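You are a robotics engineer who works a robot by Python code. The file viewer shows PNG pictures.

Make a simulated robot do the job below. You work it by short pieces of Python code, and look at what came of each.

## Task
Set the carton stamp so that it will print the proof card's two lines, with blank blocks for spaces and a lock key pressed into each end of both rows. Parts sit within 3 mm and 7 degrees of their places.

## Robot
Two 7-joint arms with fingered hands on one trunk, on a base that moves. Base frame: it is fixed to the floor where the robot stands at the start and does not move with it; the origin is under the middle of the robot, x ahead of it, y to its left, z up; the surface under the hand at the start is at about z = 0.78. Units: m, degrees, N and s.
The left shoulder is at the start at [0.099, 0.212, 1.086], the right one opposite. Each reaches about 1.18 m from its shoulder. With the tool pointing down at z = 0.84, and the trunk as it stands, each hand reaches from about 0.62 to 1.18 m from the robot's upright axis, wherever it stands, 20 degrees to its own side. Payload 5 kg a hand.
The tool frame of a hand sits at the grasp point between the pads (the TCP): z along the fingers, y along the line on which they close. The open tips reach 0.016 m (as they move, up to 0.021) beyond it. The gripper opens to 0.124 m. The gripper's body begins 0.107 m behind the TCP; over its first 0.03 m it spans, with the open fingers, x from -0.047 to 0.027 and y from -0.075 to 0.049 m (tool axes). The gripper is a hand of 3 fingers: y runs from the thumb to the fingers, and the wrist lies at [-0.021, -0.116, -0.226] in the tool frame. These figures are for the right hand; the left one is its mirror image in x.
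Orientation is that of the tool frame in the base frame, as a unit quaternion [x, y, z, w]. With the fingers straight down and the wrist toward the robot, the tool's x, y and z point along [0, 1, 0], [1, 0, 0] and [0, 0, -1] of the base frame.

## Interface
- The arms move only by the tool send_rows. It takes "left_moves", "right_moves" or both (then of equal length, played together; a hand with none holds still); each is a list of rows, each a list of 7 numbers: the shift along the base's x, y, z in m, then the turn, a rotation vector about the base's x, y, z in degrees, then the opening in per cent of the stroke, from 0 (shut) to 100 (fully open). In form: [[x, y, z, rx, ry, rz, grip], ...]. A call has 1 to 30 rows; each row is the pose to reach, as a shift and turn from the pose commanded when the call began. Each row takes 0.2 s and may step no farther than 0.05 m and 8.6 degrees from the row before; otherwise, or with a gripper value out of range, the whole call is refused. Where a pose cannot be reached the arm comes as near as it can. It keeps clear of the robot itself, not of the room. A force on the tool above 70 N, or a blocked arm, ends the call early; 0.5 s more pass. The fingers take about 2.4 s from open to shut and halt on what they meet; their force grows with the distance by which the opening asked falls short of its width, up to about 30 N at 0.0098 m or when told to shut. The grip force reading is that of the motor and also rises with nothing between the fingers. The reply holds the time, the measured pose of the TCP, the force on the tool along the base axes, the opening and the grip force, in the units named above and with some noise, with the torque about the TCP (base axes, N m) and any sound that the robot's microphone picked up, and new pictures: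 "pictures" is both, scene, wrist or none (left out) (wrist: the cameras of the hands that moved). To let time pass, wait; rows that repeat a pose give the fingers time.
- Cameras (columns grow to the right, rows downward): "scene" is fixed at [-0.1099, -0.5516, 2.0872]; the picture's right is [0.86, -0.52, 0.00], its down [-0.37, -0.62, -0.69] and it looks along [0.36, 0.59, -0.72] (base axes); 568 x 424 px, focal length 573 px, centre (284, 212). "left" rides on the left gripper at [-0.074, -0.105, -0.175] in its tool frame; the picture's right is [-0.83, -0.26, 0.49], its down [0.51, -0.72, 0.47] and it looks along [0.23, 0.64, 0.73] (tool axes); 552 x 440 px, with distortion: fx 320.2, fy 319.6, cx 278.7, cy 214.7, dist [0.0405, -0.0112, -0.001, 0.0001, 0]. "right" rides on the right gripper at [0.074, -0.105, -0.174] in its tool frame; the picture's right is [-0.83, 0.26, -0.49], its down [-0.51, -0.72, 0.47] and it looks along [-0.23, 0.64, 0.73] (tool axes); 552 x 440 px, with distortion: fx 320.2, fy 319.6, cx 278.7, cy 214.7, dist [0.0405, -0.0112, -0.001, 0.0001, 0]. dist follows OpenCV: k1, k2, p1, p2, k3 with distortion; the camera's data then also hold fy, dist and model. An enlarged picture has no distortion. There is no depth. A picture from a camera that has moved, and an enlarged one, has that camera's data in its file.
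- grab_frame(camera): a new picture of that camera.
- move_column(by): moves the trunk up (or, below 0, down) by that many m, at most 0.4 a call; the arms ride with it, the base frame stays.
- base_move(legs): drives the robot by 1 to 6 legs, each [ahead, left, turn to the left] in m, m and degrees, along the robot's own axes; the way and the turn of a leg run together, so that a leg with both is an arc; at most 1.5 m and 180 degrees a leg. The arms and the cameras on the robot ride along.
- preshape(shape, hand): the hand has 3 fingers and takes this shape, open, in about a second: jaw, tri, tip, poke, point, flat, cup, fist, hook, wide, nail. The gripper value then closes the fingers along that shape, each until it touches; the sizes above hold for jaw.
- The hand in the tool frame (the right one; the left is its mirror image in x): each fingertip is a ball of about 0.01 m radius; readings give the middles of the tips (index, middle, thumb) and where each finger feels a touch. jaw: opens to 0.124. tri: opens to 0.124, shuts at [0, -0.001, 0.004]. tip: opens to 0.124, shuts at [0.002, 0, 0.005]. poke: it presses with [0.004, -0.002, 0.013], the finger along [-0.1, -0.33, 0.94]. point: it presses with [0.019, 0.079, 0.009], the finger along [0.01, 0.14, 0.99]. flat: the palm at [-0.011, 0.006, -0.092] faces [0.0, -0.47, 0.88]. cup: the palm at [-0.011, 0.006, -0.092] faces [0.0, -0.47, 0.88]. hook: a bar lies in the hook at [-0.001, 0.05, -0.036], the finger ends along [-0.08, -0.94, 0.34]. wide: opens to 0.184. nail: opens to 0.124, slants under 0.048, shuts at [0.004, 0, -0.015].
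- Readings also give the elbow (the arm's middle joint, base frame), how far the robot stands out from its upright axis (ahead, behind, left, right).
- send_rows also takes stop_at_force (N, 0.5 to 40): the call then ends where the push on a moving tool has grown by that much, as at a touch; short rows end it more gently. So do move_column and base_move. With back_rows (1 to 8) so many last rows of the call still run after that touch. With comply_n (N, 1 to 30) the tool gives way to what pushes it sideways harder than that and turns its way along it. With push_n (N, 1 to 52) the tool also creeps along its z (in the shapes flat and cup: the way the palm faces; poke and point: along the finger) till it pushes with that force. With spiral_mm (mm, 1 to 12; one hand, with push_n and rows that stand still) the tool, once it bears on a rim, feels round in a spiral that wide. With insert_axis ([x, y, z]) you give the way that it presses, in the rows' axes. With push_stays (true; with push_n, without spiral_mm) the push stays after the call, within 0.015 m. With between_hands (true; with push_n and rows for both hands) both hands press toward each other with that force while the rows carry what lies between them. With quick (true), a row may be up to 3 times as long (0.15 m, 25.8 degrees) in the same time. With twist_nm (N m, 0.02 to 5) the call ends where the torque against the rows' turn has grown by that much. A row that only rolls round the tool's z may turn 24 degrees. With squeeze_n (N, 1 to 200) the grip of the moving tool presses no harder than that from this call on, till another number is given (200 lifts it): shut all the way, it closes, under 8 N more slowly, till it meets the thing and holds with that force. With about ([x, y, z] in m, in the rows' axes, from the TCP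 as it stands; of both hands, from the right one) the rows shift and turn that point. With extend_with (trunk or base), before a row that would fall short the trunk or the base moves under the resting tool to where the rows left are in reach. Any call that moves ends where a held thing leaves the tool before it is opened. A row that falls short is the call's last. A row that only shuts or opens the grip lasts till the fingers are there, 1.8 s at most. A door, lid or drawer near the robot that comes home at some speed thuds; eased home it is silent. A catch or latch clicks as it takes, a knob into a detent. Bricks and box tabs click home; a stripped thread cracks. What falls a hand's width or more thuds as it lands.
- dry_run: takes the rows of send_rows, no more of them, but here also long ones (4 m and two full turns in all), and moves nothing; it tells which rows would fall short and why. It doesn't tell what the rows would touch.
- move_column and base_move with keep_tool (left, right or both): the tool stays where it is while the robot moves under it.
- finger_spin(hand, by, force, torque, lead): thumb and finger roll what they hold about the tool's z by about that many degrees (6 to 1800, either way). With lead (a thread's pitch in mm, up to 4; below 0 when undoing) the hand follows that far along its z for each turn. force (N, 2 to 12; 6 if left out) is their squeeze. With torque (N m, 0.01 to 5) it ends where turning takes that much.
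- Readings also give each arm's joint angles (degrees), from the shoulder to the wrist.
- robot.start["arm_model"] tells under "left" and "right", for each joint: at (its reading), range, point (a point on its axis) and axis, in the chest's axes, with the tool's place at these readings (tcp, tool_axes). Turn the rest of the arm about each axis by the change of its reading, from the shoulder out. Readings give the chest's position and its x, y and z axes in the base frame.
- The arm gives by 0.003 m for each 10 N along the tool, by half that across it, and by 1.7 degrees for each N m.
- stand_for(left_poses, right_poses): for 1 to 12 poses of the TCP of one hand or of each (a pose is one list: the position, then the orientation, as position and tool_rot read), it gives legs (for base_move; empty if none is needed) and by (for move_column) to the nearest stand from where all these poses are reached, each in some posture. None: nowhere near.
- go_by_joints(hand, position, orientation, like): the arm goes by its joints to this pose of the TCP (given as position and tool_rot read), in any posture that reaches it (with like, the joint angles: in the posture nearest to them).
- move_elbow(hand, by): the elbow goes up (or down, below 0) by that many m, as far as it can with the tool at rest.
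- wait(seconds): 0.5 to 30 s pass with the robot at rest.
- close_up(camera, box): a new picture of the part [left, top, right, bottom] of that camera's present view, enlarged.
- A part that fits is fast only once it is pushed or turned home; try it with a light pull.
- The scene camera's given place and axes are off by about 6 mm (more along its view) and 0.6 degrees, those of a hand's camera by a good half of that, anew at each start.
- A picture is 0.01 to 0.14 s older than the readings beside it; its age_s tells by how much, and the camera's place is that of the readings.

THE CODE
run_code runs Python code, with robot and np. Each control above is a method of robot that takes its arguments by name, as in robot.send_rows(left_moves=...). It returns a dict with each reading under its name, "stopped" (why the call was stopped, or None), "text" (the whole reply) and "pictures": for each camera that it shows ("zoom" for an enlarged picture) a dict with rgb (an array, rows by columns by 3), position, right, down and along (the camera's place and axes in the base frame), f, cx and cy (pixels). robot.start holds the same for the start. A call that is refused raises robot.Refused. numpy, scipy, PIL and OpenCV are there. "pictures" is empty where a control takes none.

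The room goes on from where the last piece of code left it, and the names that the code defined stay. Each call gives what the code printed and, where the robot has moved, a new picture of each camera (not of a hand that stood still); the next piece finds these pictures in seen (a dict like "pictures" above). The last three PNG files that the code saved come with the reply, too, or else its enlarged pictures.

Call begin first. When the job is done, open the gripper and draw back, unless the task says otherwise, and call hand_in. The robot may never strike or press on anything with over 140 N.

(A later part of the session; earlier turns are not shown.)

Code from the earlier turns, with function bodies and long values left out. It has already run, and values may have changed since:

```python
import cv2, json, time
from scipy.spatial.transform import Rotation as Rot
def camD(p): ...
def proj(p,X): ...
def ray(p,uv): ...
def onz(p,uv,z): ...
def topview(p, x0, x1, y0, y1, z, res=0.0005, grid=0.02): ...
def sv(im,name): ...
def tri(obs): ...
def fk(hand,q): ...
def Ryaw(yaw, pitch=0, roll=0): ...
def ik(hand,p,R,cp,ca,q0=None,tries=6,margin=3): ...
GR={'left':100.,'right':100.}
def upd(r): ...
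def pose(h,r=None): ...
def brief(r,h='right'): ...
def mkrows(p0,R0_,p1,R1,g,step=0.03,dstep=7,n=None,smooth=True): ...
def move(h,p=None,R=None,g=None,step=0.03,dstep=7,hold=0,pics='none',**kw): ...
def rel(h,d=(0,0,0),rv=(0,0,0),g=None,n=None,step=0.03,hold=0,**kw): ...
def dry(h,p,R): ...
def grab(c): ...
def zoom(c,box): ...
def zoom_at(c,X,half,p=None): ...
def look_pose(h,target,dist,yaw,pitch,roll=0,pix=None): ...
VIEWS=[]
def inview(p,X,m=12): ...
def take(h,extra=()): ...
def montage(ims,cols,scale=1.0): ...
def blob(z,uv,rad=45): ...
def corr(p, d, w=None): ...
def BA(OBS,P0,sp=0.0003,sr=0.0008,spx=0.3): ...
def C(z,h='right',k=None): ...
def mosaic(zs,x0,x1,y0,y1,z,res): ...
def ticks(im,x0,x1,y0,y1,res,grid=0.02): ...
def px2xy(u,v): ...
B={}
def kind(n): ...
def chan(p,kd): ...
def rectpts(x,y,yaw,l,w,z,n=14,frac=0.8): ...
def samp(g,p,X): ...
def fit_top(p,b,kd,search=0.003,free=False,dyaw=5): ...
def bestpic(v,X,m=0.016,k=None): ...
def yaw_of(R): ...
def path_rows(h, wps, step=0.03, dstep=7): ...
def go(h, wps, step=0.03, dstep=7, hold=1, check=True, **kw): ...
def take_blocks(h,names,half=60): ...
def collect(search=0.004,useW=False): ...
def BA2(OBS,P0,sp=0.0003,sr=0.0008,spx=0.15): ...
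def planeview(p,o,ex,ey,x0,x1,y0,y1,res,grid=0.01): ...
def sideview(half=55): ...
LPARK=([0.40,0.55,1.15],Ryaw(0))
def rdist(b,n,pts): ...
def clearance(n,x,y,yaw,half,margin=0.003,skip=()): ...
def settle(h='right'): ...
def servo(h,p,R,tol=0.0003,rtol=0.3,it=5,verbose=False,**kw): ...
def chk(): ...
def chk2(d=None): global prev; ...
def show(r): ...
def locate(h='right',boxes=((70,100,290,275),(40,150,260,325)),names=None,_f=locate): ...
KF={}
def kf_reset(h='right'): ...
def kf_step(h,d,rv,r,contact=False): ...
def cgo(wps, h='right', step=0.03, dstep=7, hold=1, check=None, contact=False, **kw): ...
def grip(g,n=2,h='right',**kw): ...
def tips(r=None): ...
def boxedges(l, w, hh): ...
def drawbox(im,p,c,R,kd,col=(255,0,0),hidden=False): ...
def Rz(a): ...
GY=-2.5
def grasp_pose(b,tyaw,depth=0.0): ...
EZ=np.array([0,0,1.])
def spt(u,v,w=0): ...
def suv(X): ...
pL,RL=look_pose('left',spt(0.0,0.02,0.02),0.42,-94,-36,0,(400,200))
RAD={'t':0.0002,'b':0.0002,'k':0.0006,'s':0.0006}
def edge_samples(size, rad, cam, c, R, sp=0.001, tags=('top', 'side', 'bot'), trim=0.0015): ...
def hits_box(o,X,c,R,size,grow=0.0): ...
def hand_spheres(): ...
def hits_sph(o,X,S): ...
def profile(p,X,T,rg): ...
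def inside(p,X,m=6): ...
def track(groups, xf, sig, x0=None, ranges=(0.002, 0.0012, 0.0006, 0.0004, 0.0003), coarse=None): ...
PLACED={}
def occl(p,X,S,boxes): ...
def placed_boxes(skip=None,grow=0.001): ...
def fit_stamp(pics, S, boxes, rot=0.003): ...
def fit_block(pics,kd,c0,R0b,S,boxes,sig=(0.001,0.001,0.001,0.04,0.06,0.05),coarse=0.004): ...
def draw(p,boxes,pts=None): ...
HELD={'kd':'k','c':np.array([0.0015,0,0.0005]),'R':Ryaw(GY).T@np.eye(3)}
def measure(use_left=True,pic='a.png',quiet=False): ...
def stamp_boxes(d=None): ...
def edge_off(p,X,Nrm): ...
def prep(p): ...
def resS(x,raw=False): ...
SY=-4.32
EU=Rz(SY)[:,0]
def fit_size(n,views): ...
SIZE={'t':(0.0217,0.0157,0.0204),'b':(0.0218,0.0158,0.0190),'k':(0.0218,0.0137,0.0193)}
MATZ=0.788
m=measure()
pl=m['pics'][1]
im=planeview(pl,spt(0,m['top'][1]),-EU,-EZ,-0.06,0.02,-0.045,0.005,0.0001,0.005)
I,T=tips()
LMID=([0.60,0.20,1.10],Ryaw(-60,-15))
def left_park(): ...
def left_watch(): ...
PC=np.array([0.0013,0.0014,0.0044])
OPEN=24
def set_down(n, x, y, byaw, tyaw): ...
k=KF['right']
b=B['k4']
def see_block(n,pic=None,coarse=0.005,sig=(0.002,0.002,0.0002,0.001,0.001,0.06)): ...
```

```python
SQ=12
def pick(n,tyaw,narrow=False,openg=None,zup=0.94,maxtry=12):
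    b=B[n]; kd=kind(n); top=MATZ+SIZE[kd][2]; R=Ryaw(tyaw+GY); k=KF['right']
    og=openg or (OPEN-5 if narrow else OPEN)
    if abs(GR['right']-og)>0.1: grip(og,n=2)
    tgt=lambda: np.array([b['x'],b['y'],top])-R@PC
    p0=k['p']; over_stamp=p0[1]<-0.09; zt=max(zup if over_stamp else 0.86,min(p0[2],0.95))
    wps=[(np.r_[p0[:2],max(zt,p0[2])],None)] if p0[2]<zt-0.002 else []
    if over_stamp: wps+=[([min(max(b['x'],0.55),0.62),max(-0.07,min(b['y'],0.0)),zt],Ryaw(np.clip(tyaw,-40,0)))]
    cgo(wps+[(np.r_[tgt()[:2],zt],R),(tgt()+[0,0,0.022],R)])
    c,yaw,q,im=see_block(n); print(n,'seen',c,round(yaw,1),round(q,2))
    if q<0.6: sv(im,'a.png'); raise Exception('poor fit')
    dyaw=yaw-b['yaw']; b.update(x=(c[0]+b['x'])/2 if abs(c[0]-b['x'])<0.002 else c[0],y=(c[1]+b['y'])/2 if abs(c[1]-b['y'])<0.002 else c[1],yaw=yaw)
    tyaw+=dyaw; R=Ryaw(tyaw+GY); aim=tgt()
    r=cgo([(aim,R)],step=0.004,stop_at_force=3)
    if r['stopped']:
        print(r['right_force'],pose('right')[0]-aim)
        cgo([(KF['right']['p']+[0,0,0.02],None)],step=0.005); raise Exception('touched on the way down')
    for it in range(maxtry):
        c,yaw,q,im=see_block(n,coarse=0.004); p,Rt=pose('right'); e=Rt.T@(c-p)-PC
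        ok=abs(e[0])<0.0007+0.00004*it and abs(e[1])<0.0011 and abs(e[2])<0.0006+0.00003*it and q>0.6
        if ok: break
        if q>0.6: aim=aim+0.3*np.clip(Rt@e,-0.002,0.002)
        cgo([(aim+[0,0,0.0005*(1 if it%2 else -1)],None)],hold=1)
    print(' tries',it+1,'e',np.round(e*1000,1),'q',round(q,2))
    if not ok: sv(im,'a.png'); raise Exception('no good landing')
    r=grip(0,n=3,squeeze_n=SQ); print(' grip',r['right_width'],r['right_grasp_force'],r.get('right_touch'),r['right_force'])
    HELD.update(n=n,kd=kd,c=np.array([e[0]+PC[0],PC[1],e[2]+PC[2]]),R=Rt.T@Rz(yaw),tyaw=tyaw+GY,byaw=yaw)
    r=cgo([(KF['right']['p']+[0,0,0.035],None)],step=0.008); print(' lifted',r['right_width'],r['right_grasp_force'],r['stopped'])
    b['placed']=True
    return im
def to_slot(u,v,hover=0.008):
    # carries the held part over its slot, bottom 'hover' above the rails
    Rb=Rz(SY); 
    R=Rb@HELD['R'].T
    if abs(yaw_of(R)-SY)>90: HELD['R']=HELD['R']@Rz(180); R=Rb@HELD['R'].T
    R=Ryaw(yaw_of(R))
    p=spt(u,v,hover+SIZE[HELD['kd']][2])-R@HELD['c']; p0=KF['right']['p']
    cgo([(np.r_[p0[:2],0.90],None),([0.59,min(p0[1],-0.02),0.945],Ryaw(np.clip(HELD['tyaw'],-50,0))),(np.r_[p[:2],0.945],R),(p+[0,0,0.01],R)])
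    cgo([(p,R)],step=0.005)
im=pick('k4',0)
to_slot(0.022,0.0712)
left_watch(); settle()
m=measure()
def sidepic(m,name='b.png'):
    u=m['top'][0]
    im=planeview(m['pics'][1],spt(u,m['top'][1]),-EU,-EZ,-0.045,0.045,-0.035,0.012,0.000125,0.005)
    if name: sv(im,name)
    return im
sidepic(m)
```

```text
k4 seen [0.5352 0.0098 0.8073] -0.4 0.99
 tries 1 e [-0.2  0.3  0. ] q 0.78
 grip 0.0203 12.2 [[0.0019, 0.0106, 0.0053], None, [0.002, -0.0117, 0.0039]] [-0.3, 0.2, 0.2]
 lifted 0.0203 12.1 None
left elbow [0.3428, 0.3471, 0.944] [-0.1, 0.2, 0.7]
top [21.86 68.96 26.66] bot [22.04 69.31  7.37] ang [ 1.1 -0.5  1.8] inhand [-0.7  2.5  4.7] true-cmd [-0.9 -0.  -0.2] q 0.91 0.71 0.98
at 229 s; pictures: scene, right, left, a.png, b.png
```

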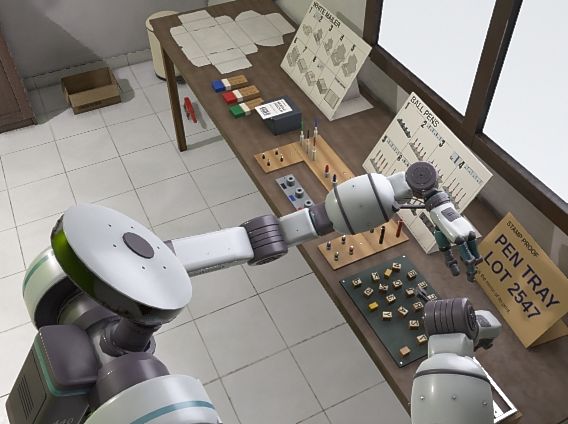

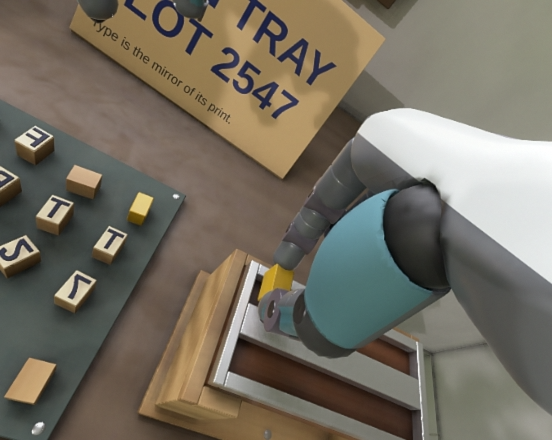

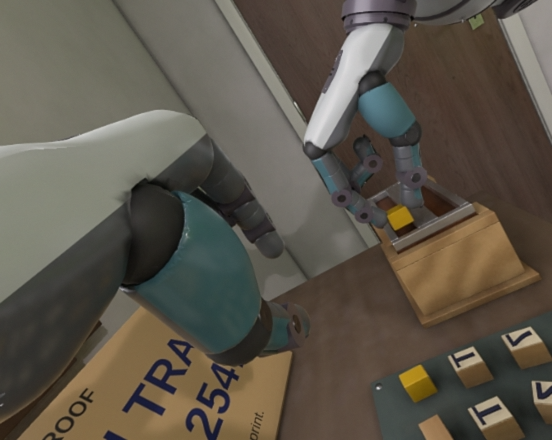

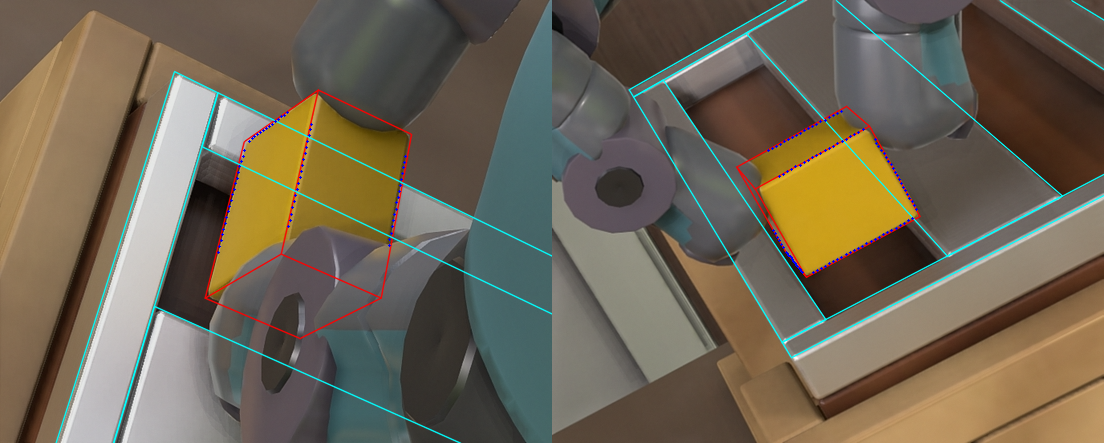

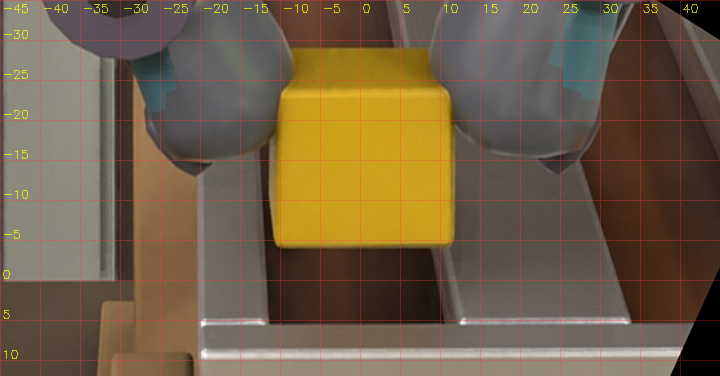

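```python
BIAS={'b':np.array([-0.0012,0,0.0]),'v':1.0}
def note_bias(m):
    o=m['pt']-KF['right']['p']; BIAS['v']+=0.03; g=BIAS['v']/(BIAS['v']+1); BIAS['b']=BIAS['b']+g*(o-BIAS['b']); BIAS['v']*=1-g
def aim_bottom(u,v,w,R=None):
    # commanded TCP that puts the middle of the held part's bottom at (u,v,w) on average
    R=KF['right']['R'] if R is None else R
    return spt(u,v,w)-R@(HELD['c']+HELD['R']@[0,0,-SIZE[HELD['kd']][2]])-BIAS['b']
def square(m,gain=1.0):
    return Rot.from_rotvec(-gain*(Rz(SY)@m['ang']),degrees=True).as_matrix()@KF['right']['R']
note_bias(m)
R=square(m); cgo([(aim_bottom(0.02205,0.0712,0.004,R),R)],step=0.003); settle()
m=measure(pic=None); note_bias(m)
r=cgo([(aim_bottom(0.02205,0.0712,-0.0035),None)],step=0.001,stop_at_force=2.5,contact=True); show(settle())
m=measure(); sidepic(m);
```

```text
top [22.37 71.7  22.45] bot [22.07 71.77  3.15] ang [ 0.2  0.9 -0.5] inhand [0.6 2.  6. ] true-cmd [-0.3 -0.8  0.1] q 0.93 0.72 0.96
time_s: 232.7 | right_position: [0.5984, -0.1628, 0.8959] | right_tool_rot: [0.762, 0.647, -0.01, 0.003] | right_force: [-1.1, 0.3, 0.6] | right_mean force: [-0.25, -0.32, 0.36] | right_ft_torque: [0.0, 0.01, -0.01] | right_width: 0.0189 | right_grasp_force: 11.8 | right_fingertips: [[0.0027, 0.0176, 0.0045], [-0.0118, -0.0032, -0.0719], [0.0003, -0.0178, 0.0032]] | right_touch: [[0.002, 0.0113, 0.0052], -, [0.0009, -0.01, 0.005]]
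top [22.45 71.55 15.67] bot [22.73 71.8  -3.63] ang [ 0.7 -0.8 -0.9] inhand [-0.5  3.1  4.7] true-cmd [-1.7  1.3 -1.4] q 0.90 0.72 0.98
at 233 s; pictures: scene, right, a.png, b.png
```

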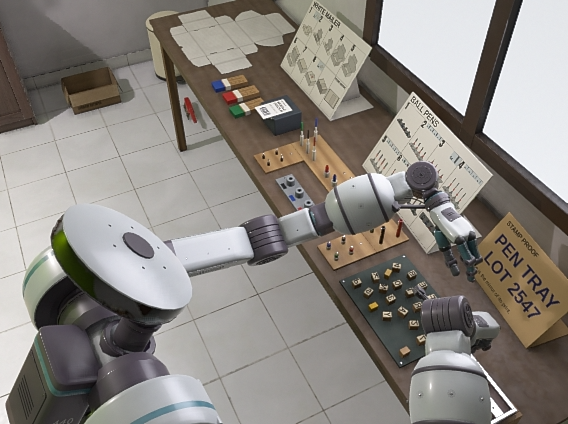

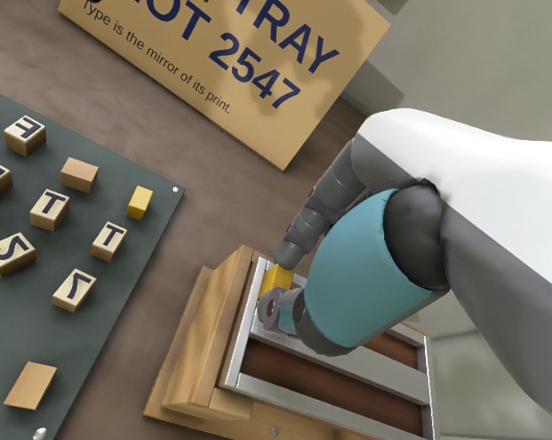

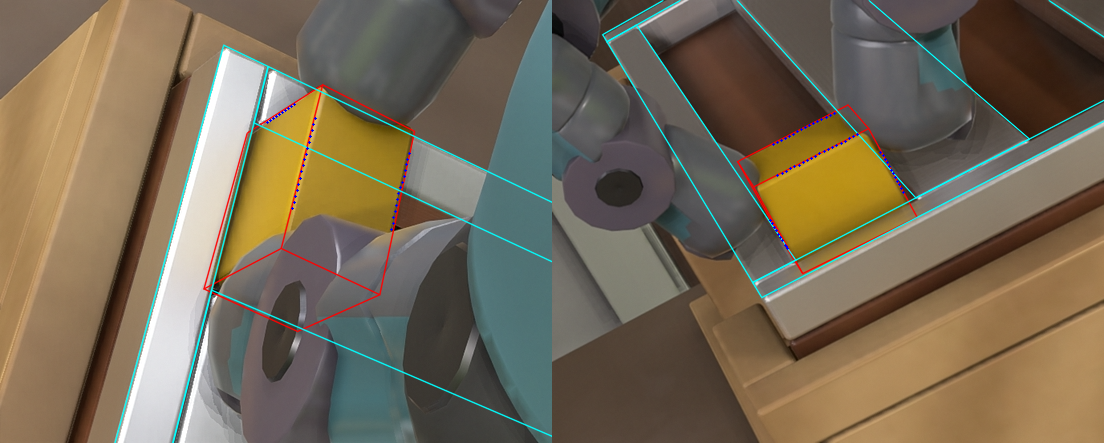

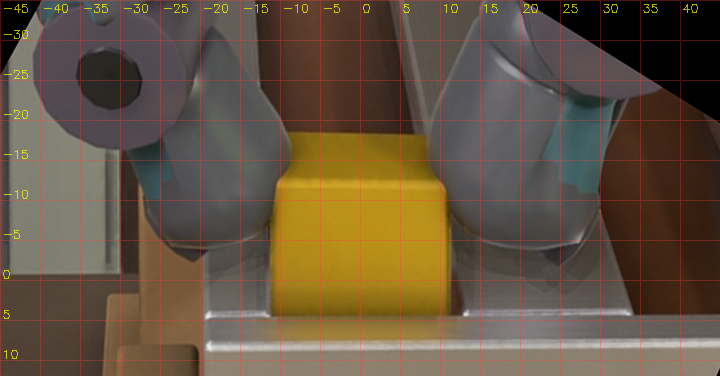

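```python
r=cgo([(KF['right']['p']+[0,0,-0.003],None)],step=0.0007,stop_at_force=2,contact=True); show(settle())
m=measure(pic=None); i1=sidepic(m,None)
r=grip(21.5,n=3); show(r); settle()
m=measure(); i2=sidepic(m,None)
sv(montage([i1,i2],2),'b.png')
```

```text
time_s: 234.6 | right_position: [0.5989, -0.1625, 0.8948] | right_tool_rot: [0.762, 0.647, -0.01, 0.003] | right_force: [-0.5, 0.4, -0.2] | right_mean force: [-0.3, -0.21, 0.1] | right_ft_torque: [0.03, 0.0, 0.0] | right_width: 0.0189 | right_grasp_force: 12.2 | right_fingertips: [[0.0027, 0.0176, 0.0045], [-0.0118, -0.0032, -0.0719], [0.0003, -0.0178, 0.0032]] | right_touch: [[0.0024, 0.0127, 0.0058], -, [0.0011, -0.0102, 0.0047]]
top [22.67 71.43 12.92] bot [22.71 71.63 -6.38] ang [ 0.6 -0.1 -1.6] inhand [0.2 3.1 6.9] true-cmd [-1.5  0.6  1. ] q 0.90 0.76 0.91
time_s: 236.6 | right_position: [0.5989, -0.1625, 0.8948] | right_tool_rot: [0.762, 0.647, -0.01, 0.003] | right_force: [0.0, 0.5, -1.0] | right_mean force: [-0.26, 0.2, -0.13] | right_ft_torque: [0.02, -0.03, 0.0] | right_width: 0.0269 | right_grasp_force: 0.1 | right_fingertips: [[0.0018, 0.0243, 0.0056], [-0.0132, -0.0063, -0.0574], [0.0, -0.0233, 0.0038]] | right joints allow a turn about the tool's z of: [310.0, -40.0]
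top [22.43 71.33  9.26] bot [ 22.28  71.85 -10.03] ang [ 1.5  0.4 -0.6] inhand [ 0.2  2.9 10.6] true-cmd [-1.5  0.5  1. ] q 0.89 0.73 0.91
at 237 s; pictures: scene, right, a.png, b.png
```

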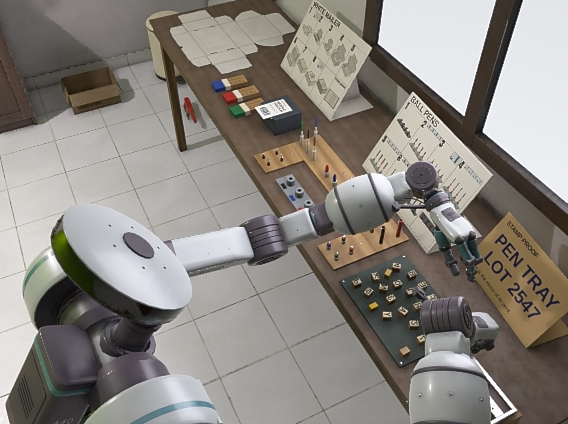

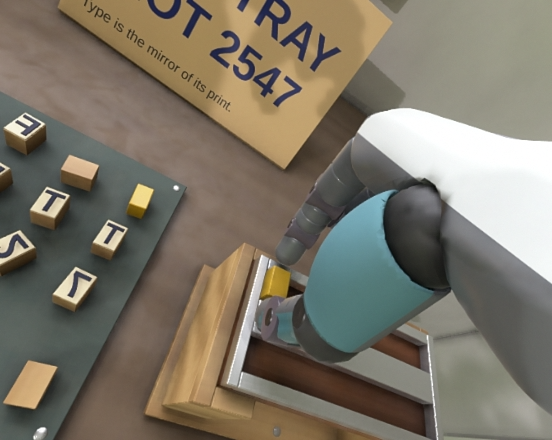

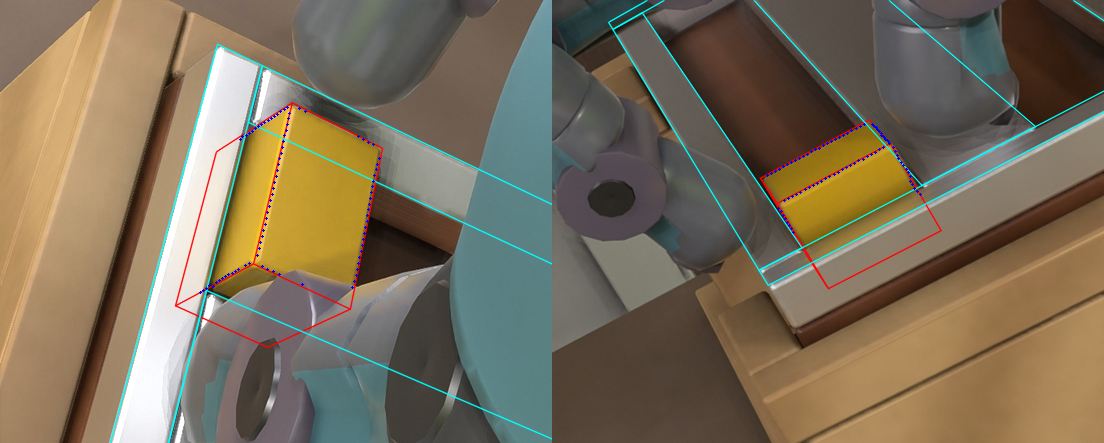

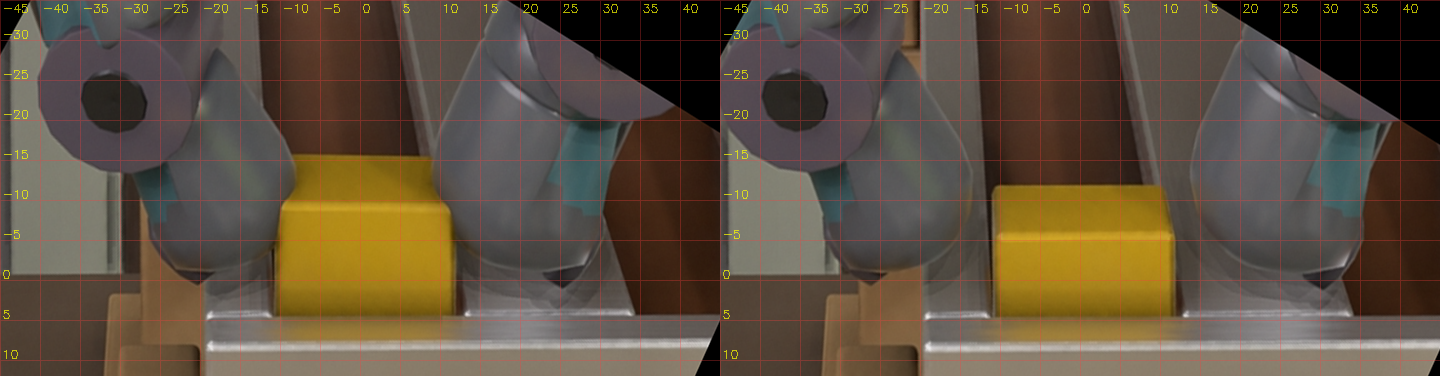

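```python
DEPTH=0.010
def lift_off():
    cgo([(KF['right']['p']+[0,0,0.012],None)],step=0.003); cgo([(KF['right']['p']+[0,0,0.02],None)],step=0.01)
PLACED['k4']={'uvw':(m['top'][0],m['top'][1],SIZE['k'][2]-DEPTH)}
lift_off(); left_park()
im=pick('Y',B['Y']['yaw'])
to_slot(0.022,0.0545)
left_watch(); settle()
m=measure(); sv(montage([sidepic(m,None),im],2),'b.png')
```

```text
Y seen [0.5539 0.0555 0.8083] -35.0 1.0
 tries 3 e [-0.   0.9  0.3] q 0.99
 grip 0.021 12.0 [[0.0011, 0.0113, 0.0057], None, [0.0005, -0.011, 0.0045]] [-0.4, 1.1, -0.1]
 lifted 0.0205 11.7 None
left elbow [0.3425, 0.3439, 0.9387] [1.0, -1.0, 0.7]
top [23.77 53.95 26.15] bot [22.99 53.83  5.76] ang [-0.3  2.2  3.4] inhand [2.3 3.4 5.9] true-cmd [-0.5 -1.2 -0.7] q 0.87 0.72 0.94
at 263 s; pictures: scene, right, a.png, b.png
```

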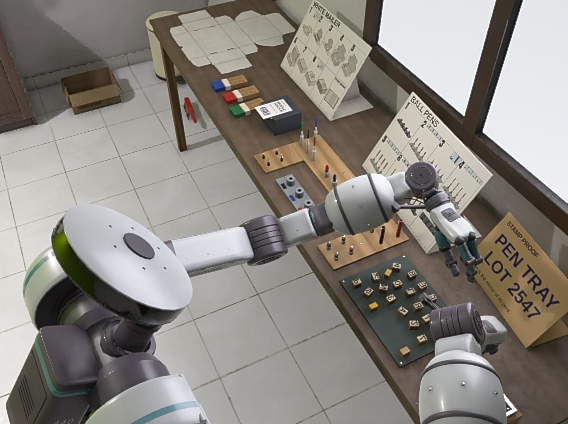

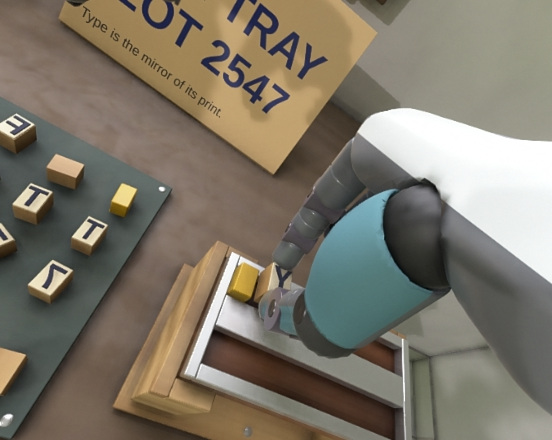

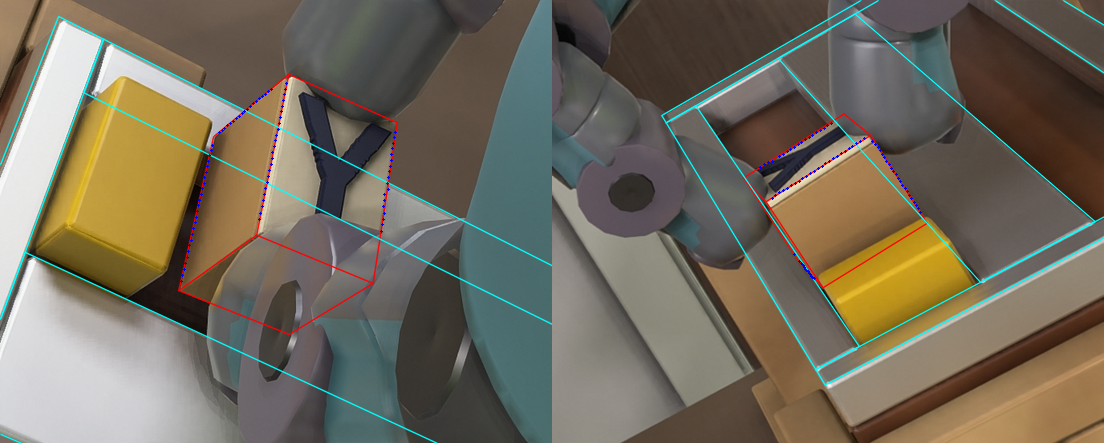

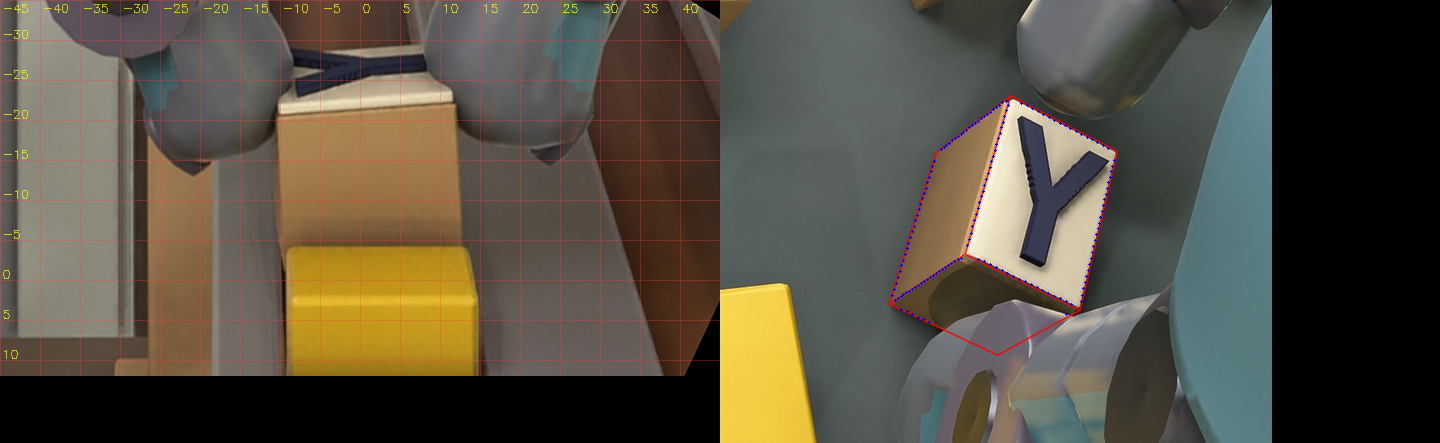

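```python
PC=np.array([0.0015,0.0022,0.0038])
def botw(m): return spt(*m['bot'])
def off_init(m):
    # offset from the commanded TCP to the part's bottom, in the commanded tool frame
    k=KF['right']; HELD['off']=k['R'].T@(botw(m)-k['p']); HELD['ov']=1.0
def off_upd(m,mask=(1,1,1)):
    k=KF['right']; o=k['R'].T@(botw(m)-k['p']); HELD['ov']+=0.05; g=HELD['ov']/(HELD['ov']+1)
    d=k['R']@(o-HELD['off']); d=Rz(SY)@((Rz(SY).T@d)*np.array(mask)); HELD['off']=HELD['off']+g*(k['R'].T@d); HELD['ov']*=1-g
def aimb(u,v,w,R=None):
    R=KF['right']['R'] if R is None else R
    return spt(u,v,w)-R@HELD['off']
def fz():
    r=settle(); return np.array(r['right_mean force'])
def good(m): return m['q'][0]>0.55 and m['q'][1]>0.45 and m['q'][2]>0.6
def meas(pic=None):
    m=measure(pic=pic)
    if not good(m): measure(pic='a.png',quiet=True); raise Exception('poor measurement')
    return m
def align(u,v,w,m=None,n=2):
    m=m or meas(); off_init(m)
    for i in range(4):
        big=np.abs(m['ang']).max()>1.0
        if i>=n and not big: break
        R=square(m,0.85) if big else KF['right']['R']
        cgo([(aimb(u,v,w+(0.001 if i%2 else 0),R),R)],step=0.003); settle(); m=meas(); off_upd(m)
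    return m
def enter(u,v,deep=-0.004):
    for t_ in range(6):
        du=[0,0,0.0007,-0.0007,0.0012,-0.0012][t_]
        k0=KF['right']['p'].copy()
        r=cgo([(aimb(u+du,v,deep),None)],step=0.001,stop_at_force=2.0,contact=True); F=fz(); m=meas()
        print('  enter',t_,'F',F,'stopped' if r['stopped'] else '')
        if m['bot'][2]<-0.0015: return m
        if np.abs(m['ang']).max()>4: measure(pic='a.png',quiet=True); raise Exception('part turned in the grip')
        cgo([(KF['right']['p']+[0,0,0.004],None)],step=0.002); settle(); m=meas(); off_upd(m)
        if np.abs(m['ang']).max()>1.3:
            R=square(m,0.8); cgo([(aimb(u,v,0.003,R),R)],step=0.002); settle(); m=meas(); off_upd(m)
    raise Exception('did not enter')
def snug(u,v,deep=-0.0055,tol=0.0004,n=6):
    for t_ in range(n):
        r=cgo([(aimb(u,v+0.0002*t_,deep+(0.001 if t_%2 else 0)),None)],step=0.001,stop_at_force=4,contact=True); F=fz(); m=meas(); print('  snug',t_,'F',F)
        if m['bot'][1]>v-tol and m['bot'][2]<-0.0035: break
    return m
def release(n,g=20.5):
    r=grip(g,n=3); settle()
    HELD['c']=HELD['c']+[0,0,0.003]
    lift_off(); settle()
def see_placed(n,u,v,use_left=True):
    kd=kind(n); c0=spt(u,v,SIZE[kd][2]-DEPTH); S=hand_spheres(); bx=placed_boxes(n)+[(c0,Rz(SY),SIZE[kd],0.002)]
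    fr=grab('right'); pr=[C(zoom_at('right',c0,50,fr)),C(zoom_at('right',spt(0,v+0.005),110,fr))]
    pr,back,Rw,q1=fit_stamp(pr,S,bx); pics=[pr[0]]; S=[(back(c),r_) for c,r_ in S]
    if use_left:
        fl=grab('left'); pl=[C(zoom_at('left',c0,46,fl),'left'),C(zoom_at('left',spt(0,0),75,fl),'left')]
        pl,_,_,q2=fit_stamp(pl,S,bx,0.005); pics.append(pl[0])
    SB=[(spt(*c),Rz(SY),sz,0.0005) for c,sz in stamp_boxes()]
    c,Rb,sd,q,info=fit_block(pics,kd,c0,Rz(SY),S,placed_boxes(n,0.0003)+SB,sig=(0.0006,0.001,0.001,0.02,0.02,0.03),coarse=0.003)
    ang=Rot.from_matrix(Rz(SY).T@Rb).as_rotvec(degrees=True)
    print('placed',n,np.round(suv(c)*1000,2),'ang',np.round(ang,1),'q %.2f %.2f'%(q1,q))
    PLACED[n]={'uvw':(suv(c)[0],suv(c)[1],SIZE[kd][2]-DEPTH)}
    return montage([draw(pp,[(c,Rb,SIZE[kd],(255,0,0))]) for pp,i in info],2)
UF=0.02205
m=align(UF,0.0542,0.004,m)
m=enter(UF,0.0545)
m=snug(UF,0.0570)
```

```text
top [21.24 54.7  23.46] bot [20.97 55.09  3.06] ang [1.1 0.8 0. ] inhand [2.9 2.3 6.2] true-cmd [-0.6 -1.4 -1. ] q 0.88 0.74 0.93
top [20.73 54.7  24.77] bot [20.9  54.75  4.37] ang [ 0.1 -0.5 -1.1] inhand [1.4 1.6 6.8] true-cmd [-0.5  0.1 -0.6] q 0.88 0.73 0.97
top [21.47 54.09 23.37] bot [21.53 54.36  2.97] ang [ 0.8 -0.2 -0.5] inhand [2.7 1.8 5.7] true-cmd [-0.7 -1.5 -2.1] q 0.89 0.75 0.94
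STOPPED stopped in row 8 (right hand): the force on the tool changed by as much as was asked; the commanded pose now lies on the row's line, as far along as the tool got
top [21.34 55.26 19.26] bot [21.46 55.08 -1.14] ang [-0.5 -0.3 -1.4] inhand [1.8 1.4 5.8] true-cmd [0.3 0.3 0. ] q 0.84 0.73 0.95
  enter 0 F [0.76 0.01 0.52] stopped
top [20.12 55.08 23.27] bot [19.98 54.9   2.87] ang [-0.5  0.4  0. ] inhand [2.2 2.4 6.5] true-cmd [-1.4 -0.6  0.4] q 0.85 0.76 0.96
top [22.53 55.1  17.96] bot [22.58 55.04 -2.44] ang [-0.2 -0.1 -1. ] inhand [2.2 1.1 6. ] true-cmd [ 0.8 -0.3  0.6] q 0.86 0.77 0.94
  enter 1 F [-0.3   0.06  0.11] 
top [22.27 57.16 15.8 ] bot [22.08 56.76 -4.6 ] ang [-1.1  0.5 -1.7] inhand [3.6 2.  6.2] true-cmd [-0.5 -2.1  0.2] q 0.81 0.75 0.96
  snug 0 F [ 0.01 -0.55 -0.05]
at 274 s; pictures: scene, right, 891_zoom.png, 893_zoom.png, 894_zoom.png
```

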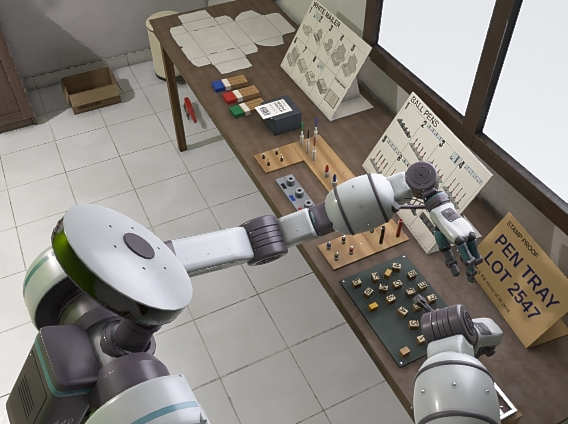

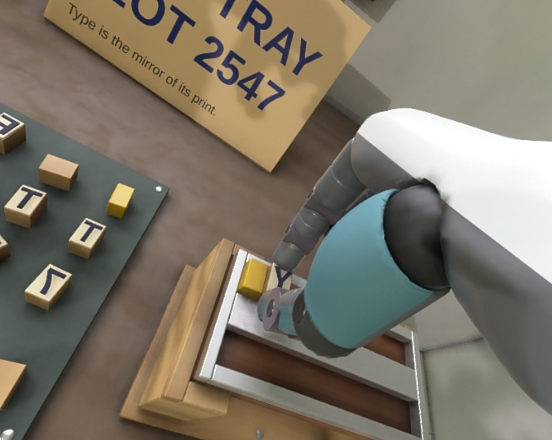

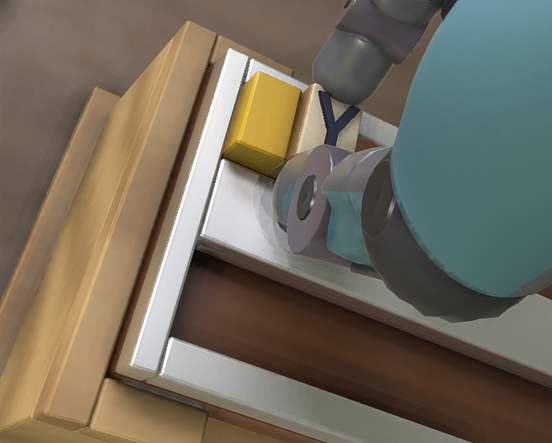

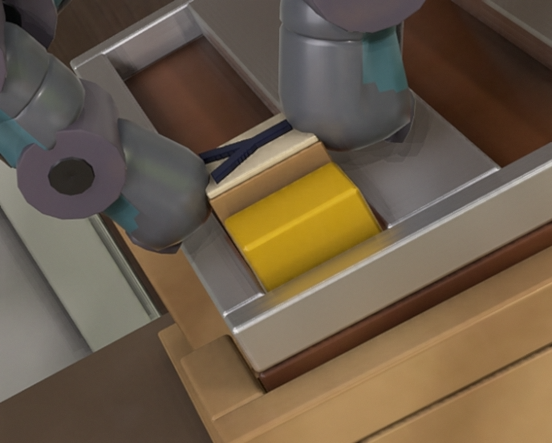

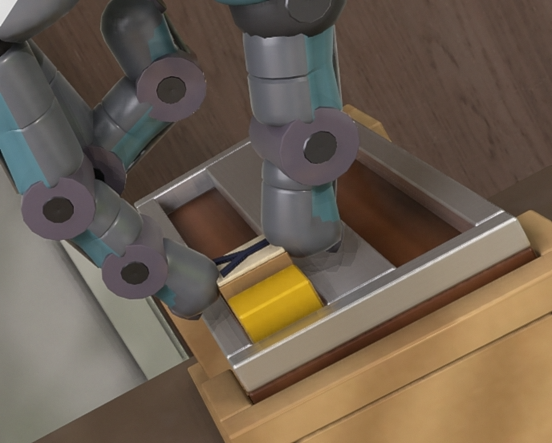

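```python
m=snug(UF,0.0576,deep=-0.0062,n=3)
release('Y')
i1=see_placed('Y',UF,0.057); i2=see_placed('k4',UF,0.072)
sv(i1,'a.png')
```

```text
top [22.36 57.14 15.79] bot [22.1  56.72 -4.61] ang [-1.2  0.7 -1.9] inhand [3.6 2.1 6.2] true-cmd [-0.5 -2.7  0.8] q 0.88 0.77 0.93
  snug 0 F [-0.55 -0.07  0.38]
top [21.92 59.99 15.58] bot [22.19 59.92 -4.82] ang [-0.2 -0.8 -2.8] inhand [2.1 0.7 6.5] true-cmd [ 0.6  1.4 -0. ] q 0.89 0.77 0.73
  snug 1 F [ 0.26 -1.19  0.17]
placed Y [22.56 56.35 10.41] ang [-0.5  0.6  0.3] q 0.85 0.93
placed k4 [22.3  71.67  9.96] ang [-1.1  0.4  1.2] q 0.91 0.94
at 281 s; pictures: scene, right, a.png
```

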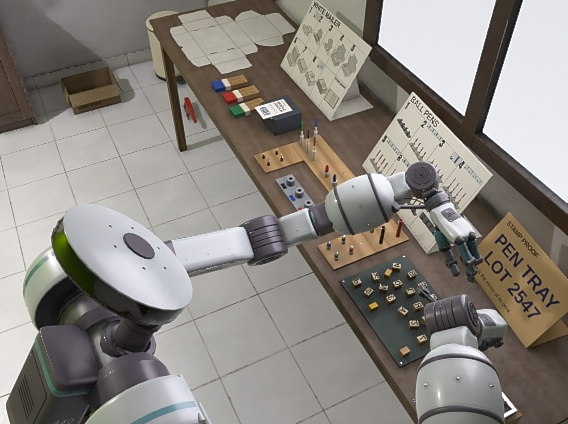

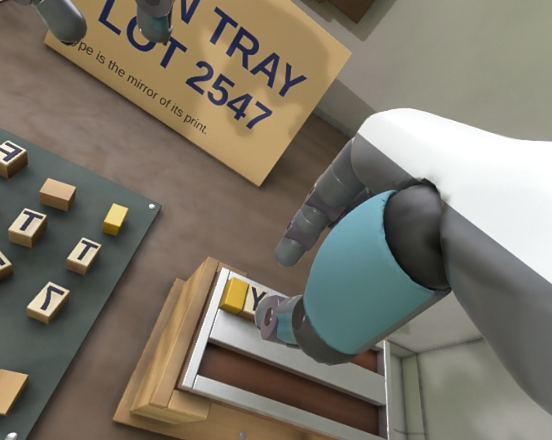

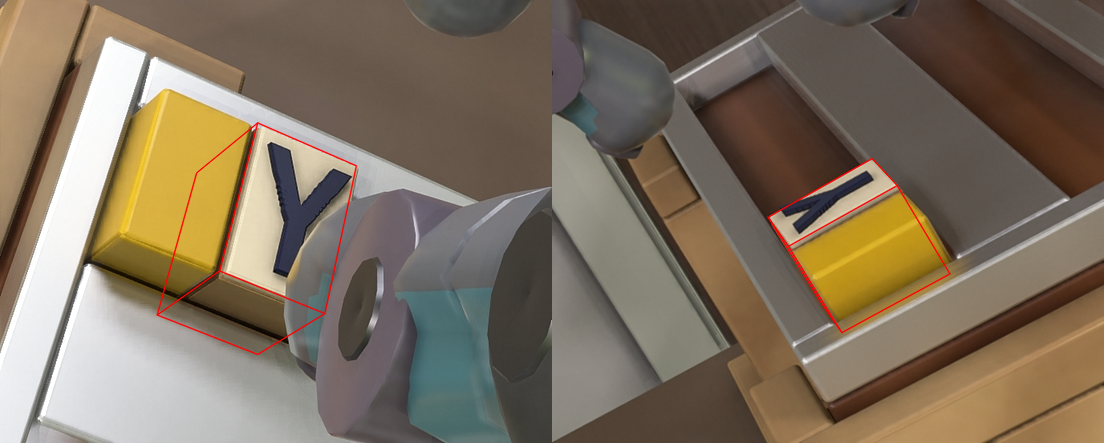

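```python
def enter(u,v,deep=-0.0045):
    for t_ in range(7):
        du=[0,0.0003,0.0007,-0.0007,0.0012,-0.0012,0][t_]
        r=cgo([(aimb(u+du,v,deep),None)],step=0.001,stop_at_force=2.0,contact=True); F=fz(); m=meas()
        print('  enter',t_,'F',F,'stopped' if r['stopped'] else '')
        if m['bot'][2]<-0.0022: return m
        if np.abs(m['ang']).max()>5: measure(pic='a.png',quiet=True); raise Exception('part turned in the grip')
        cgo([(KF['right']['p']+[0,0,0.004],None)],step=0.002); settle(); m=meas(); off_upd(m)
        if np.abs(m['ang']).max()>1.3:
            R=square(m,0.8); cgo([(aimb(u,v,0.003,R),R)],step=0.002); settle(); m=meas(); off_upd(m)
    raise Exception('did not enter')
def snug(u,v,deep=-0.0060,tol=0.0004,over=0.0015,n=8):
    dv=0
    for t_ in range(n):
        r=cgo([(aimb(u,v+dv,deep+(0.0013 if t_%2 else 0)),None)],step=0.001,stop_at_force=4,contact=True); F=fz(); m=meas(); print('  snug',t_,'F',F)
        e=m['bot'][1]-v
        if e>-tol and m['top'][1]-v<over and m['bot'][2]<-0.0035 and F[2]<3: break
        dv-=0.3*np.clip(e,-0.0015,0.0015)
    return m
_cgo=cgo
def cgo(*a,**k):
    import io,contextlib
    buf=io.StringIO()
    with contextlib.redirect_stdout(buf): r=_cgo(*a,**k)
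    if r['stopped']: print('  STOP',r['stopped'][:75],r['right_force'])
    return r
_measure=measure
def measure(use_left=True,pic='a.png',quiet=False):
    m=_measure(use_left,pic,True)
    if not quiet: print('  bot %5.1f %5.1f %5.1f'%tuple(m['bot']*1000),' ang %4.1f %4.1f %4.1f'%tuple(m['ang']),' inz %.1f'%(HELD['c'][2]*1000),' q %.2f %.2f %.2f'%m['q'])
    return m
def put(n,u,v,gap=0.0028,g=20.5):
    to_slot(u,v-gap,0.014); left_watch(); settle()
    m=align(u,v-gap,0.004); m=enter(u,v-gap); m=snug(u,v)
    release(n,g); im=see_placed(n,u,v); sv(im,'a.png')
def nextv(prev,n): return PLACED[prev]['uvw'][1]-(0.007 if kind(prev)=='k' else 0.008)-(0.007 if kind(n)=='k' else 0.008)
left_park(); pick('A',B['A']['yaw'])
put('A',UF,nextv('Y','A')+0.0002)
```

```text
A seen [0.5949 0.0433 0.8084] -75.0 1.0
 tries 11 e [-0.  -1.  -0.8] q 0.9
 grip 0.0217 12.2 [[0.0022, 0.0099, 0.005], None, [0.0001, -0.0122, 0.0043]] [0.6, 0.0, -0.4]
 lifted 0.0188 12.3 None
left elbow [0.3446, 0.3411, 0.9447] [-0.1, -0.1, -0.2]
  bot  19.4  38.7  11.9  ang  0.3 -0.3  2.1  inz 4.7  q 0.99 0.69 0.92
  bot  21.4  39.0   4.5  ang  0.3  1.0  0.1  inz 4.8  q 0.89 0.74 0.96
  bot  22.1  37.8   4.5  ang  0.6  0.3  0.3  inz 3.2  q 0.88 0.77 0.92
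  bot  21.6  37.6  -4.1  ang  1.0  2.3 -0.5  inz 4.5  q 0.89 0.75 0.92
  enter 0 F [-0.2   0.09  0.12] 
  bot  22.1  39.2  -5.8  ang  0.8  2.3 -0.7  inz 3.4  q 0.85 0.76 0.94
  snug 0 F [-0.8   0.2  -0.11]
  bot  21.3  40.7  -4.7  ang  1.0  3.0 -1.0  inz 4.9  q 0.85 0.74 0.95
  snug 1 F [ 0.24  0.4  -0.22]
placed A [21.86 40.53 10.32] ang [-1.2 -0.  -0.4] q 0.92 0.88
at 324 s; pictures: scene, right, a.png
```

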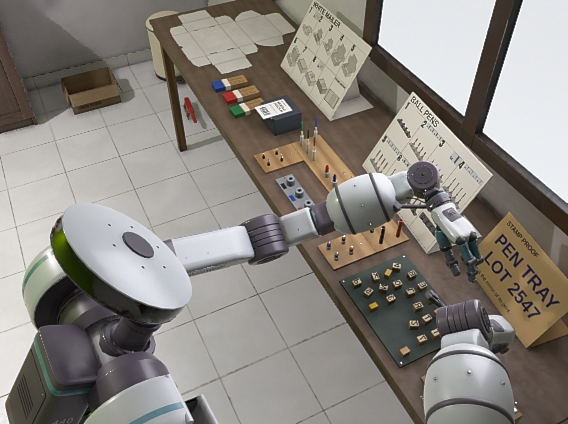

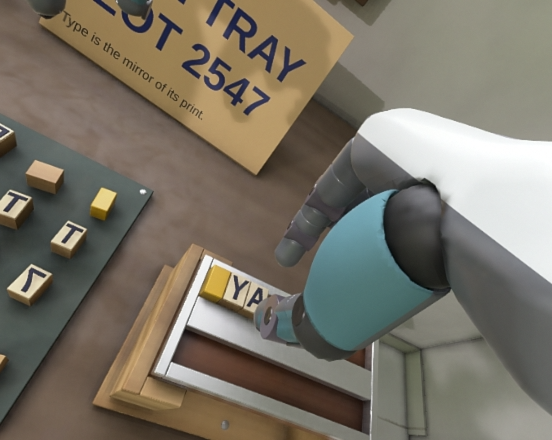

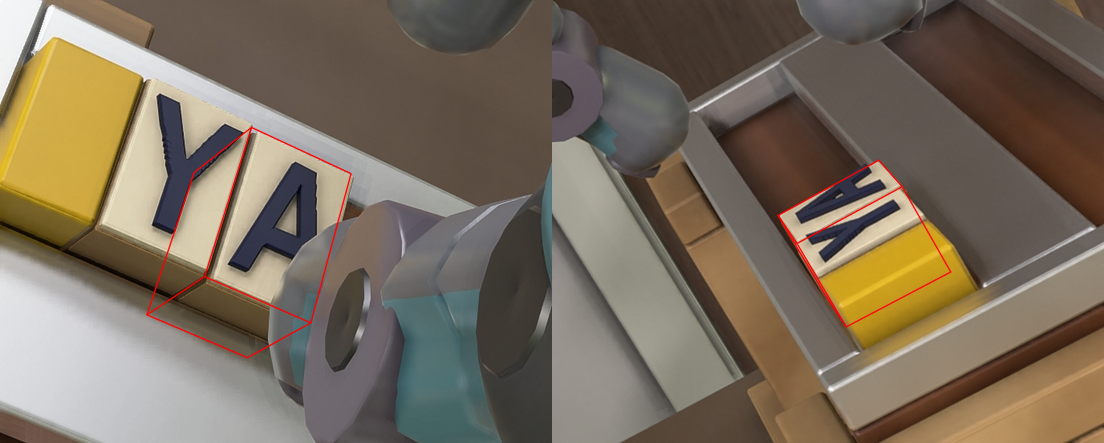

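```python
import inspect
def pick(n,tyaw,narrow=False,openg=None,zup=0.94,maxtry=20):
    b=B[n]; kd=kind(n); top=MATZ+SIZE[kd][2]; R=Ryaw(tyaw+GY); k=KF['right']
    og=openg or (OPEN-5 if narrow else OPEN); pc=PC+([0,0,0.0002] if kd!='t' else 0)
    if abs(GR['right']-og)>0.1: grip(og,n=2)
    tgt=lambda: np.array([b['x'],b['y'],top])-R@pc
    p0=k['p']; over_stamp=p0[1]<-0.09; zt=max(zup if over_stamp else 0.86,min(p0[2],0.95))
    wps=[(np.r_[p0[:2],max(zt,p0[2])],None)] if p0[2]<zt-0.002 else []
    if over_stamp: wps+=[([min(max(b['x'],0.55),0.62),max(-0.07,min(b['y'],0.0)),zt],Ryaw(np.clip(tyaw,-40,0)))]
    cgo(wps+[(np.r_[tgt()[:2],zt],R),(tgt()+[0,0,0.022],R)])
    c,yaw,q,im=see_block(n); print(n,'seen',c,round(yaw,1),round(q,2))
    if q<0.6: sv(im,'a.png'); raise Exception('poor fit')
    dyaw=yaw-b['yaw']; b.update(x=b['x']+0.7*(c[0]-b['x']),y=b['y']+0.7*(c[1]-b['y']),yaw=yaw)
    tyaw+=dyaw; R=Ryaw(tyaw+GY); aim=tgt()
    r=cgo([(aim,R)],step=0.004,stop_at_force=3)
    if r['stopped']:
        print(r['right_force'],pose('right')[0]-aim)
        cgo([(KF['right']['p']+[0,0,0.02],None)],step=0.005); raise Exception('touched on the way down')
    for it in range(maxtry):
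        c,yaw,q,im=see_block(n,coarse=0.004); p,Rt=pose('right'); e=Rt.T@(c-p)-pc
        ok=abs(e[0])<0.0009+0.00003*it and abs(e[1])<0.0012 and abs(e[2])<0.0006+0.00002*it and q>0.6
        if ok: break
        if q>0.6: aim=aim+0.3*np.clip(Rt@e,-0.002,0.002)
        na=aim.copy()
        if np.linalg.norm(na-KF['right']['p'])<0.0013: cgo([(aim+[0,0,0.002],None)],hold=0)
        cgo([(na,None)],hold=1)
    print(' tries',it+1,'e',np.round(e*1000,1),'q',round(q,2))
    if not ok: sv(im,'a.png'); raise Exception('no good landing')
    r=grip(0,n=3,squeeze_n=SQ); w0=r['right_width']
    HELD.update(n=n,kd=kd,c=np.array([e[0]+pc[0],pc[1],e[2]+pc[2]]),R=Rt.T@Rz(yaw+1.5),tyaw=tyaw+GY,byaw=yaw)
    r=cgo([(KF['right']['p']+[0,0,0.035],None)],step=0.008); print(' lifted',w0,r['right_width'],r['right_grasp_force'],r.get('right_touch'),r['stopped'])
    if r['right_width']<(0.009 if narrow else 0.014): raise Exception('lost the part')
    b['placed']=True
    return im
left_park(); pick('R',B['R']['yaw'],openg=23)
put('R',UF,nextv('A','R')+0.0002)
```

```text
R seen [0.6431 0.0356 0.8084] -12.5 1.0
 tries 2 e [-0.5 -0.4  0.3] q 0.99
 lifted 0.0195 0.0199 11.5 [[0.0022, 0.012, 0.0056], None, [0.0006, -0.0103, 0.0037]] None
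left elbow [0.3422, 0.3432, 0.9436] [0.0, 0.2, 0.3]
  bot  22.6  21.7  14.1  ang -0.3 -1.7 -0.6  inz 5.9  q 0.99 0.67 0.82
  bot  22.1  22.9   2.4  ang  1.6  0.4  1.7  inz 6.1  q 0.93 0.74 0.98
  bot  21.6  22.1   4.4  ang  1.4 -0.0 -0.8  inz 6.3  q 0.98 0.71 0.98
  bot  21.4  22.2   3.3  ang  0.3 -0.1 -0.6  inz 5.8  q 0.99 0.75 0.98
  bot  21.7  21.9  -4.5  ang  0.7  0.4 -1.2  inz 5.0  q 0.90 0.80 0.99
  enter 0 F [0.63 0.4  0.25] 
  bot  21.8  24.1  -6.3  ang  0.4  0.3 -1.4  inz 5.1  q 0.97 0.76 0.97
  snug 0 F [ 0.9  -0.22 -0.24]
  bot  22.0  24.2  -5.4  ang  0.6  0.2 -1.2  inz 5.6  q 0.89 0.75 0.95
  snug 1 F [ 0.4   0.05 -0.23]
  bot  20.4  24.7  -6.5  ang  0.4  0.5 -1.2  inz 5.7  q 0.84 0.79 0.95
  snug 2 F [-0.27 -0.53 -0.07]
placed R [22.51 25.2  11.17] ang [-2.3 -0.1 -0.1] q 0.98 0.78
at 365 s; pictures: scene, right, a.png
```

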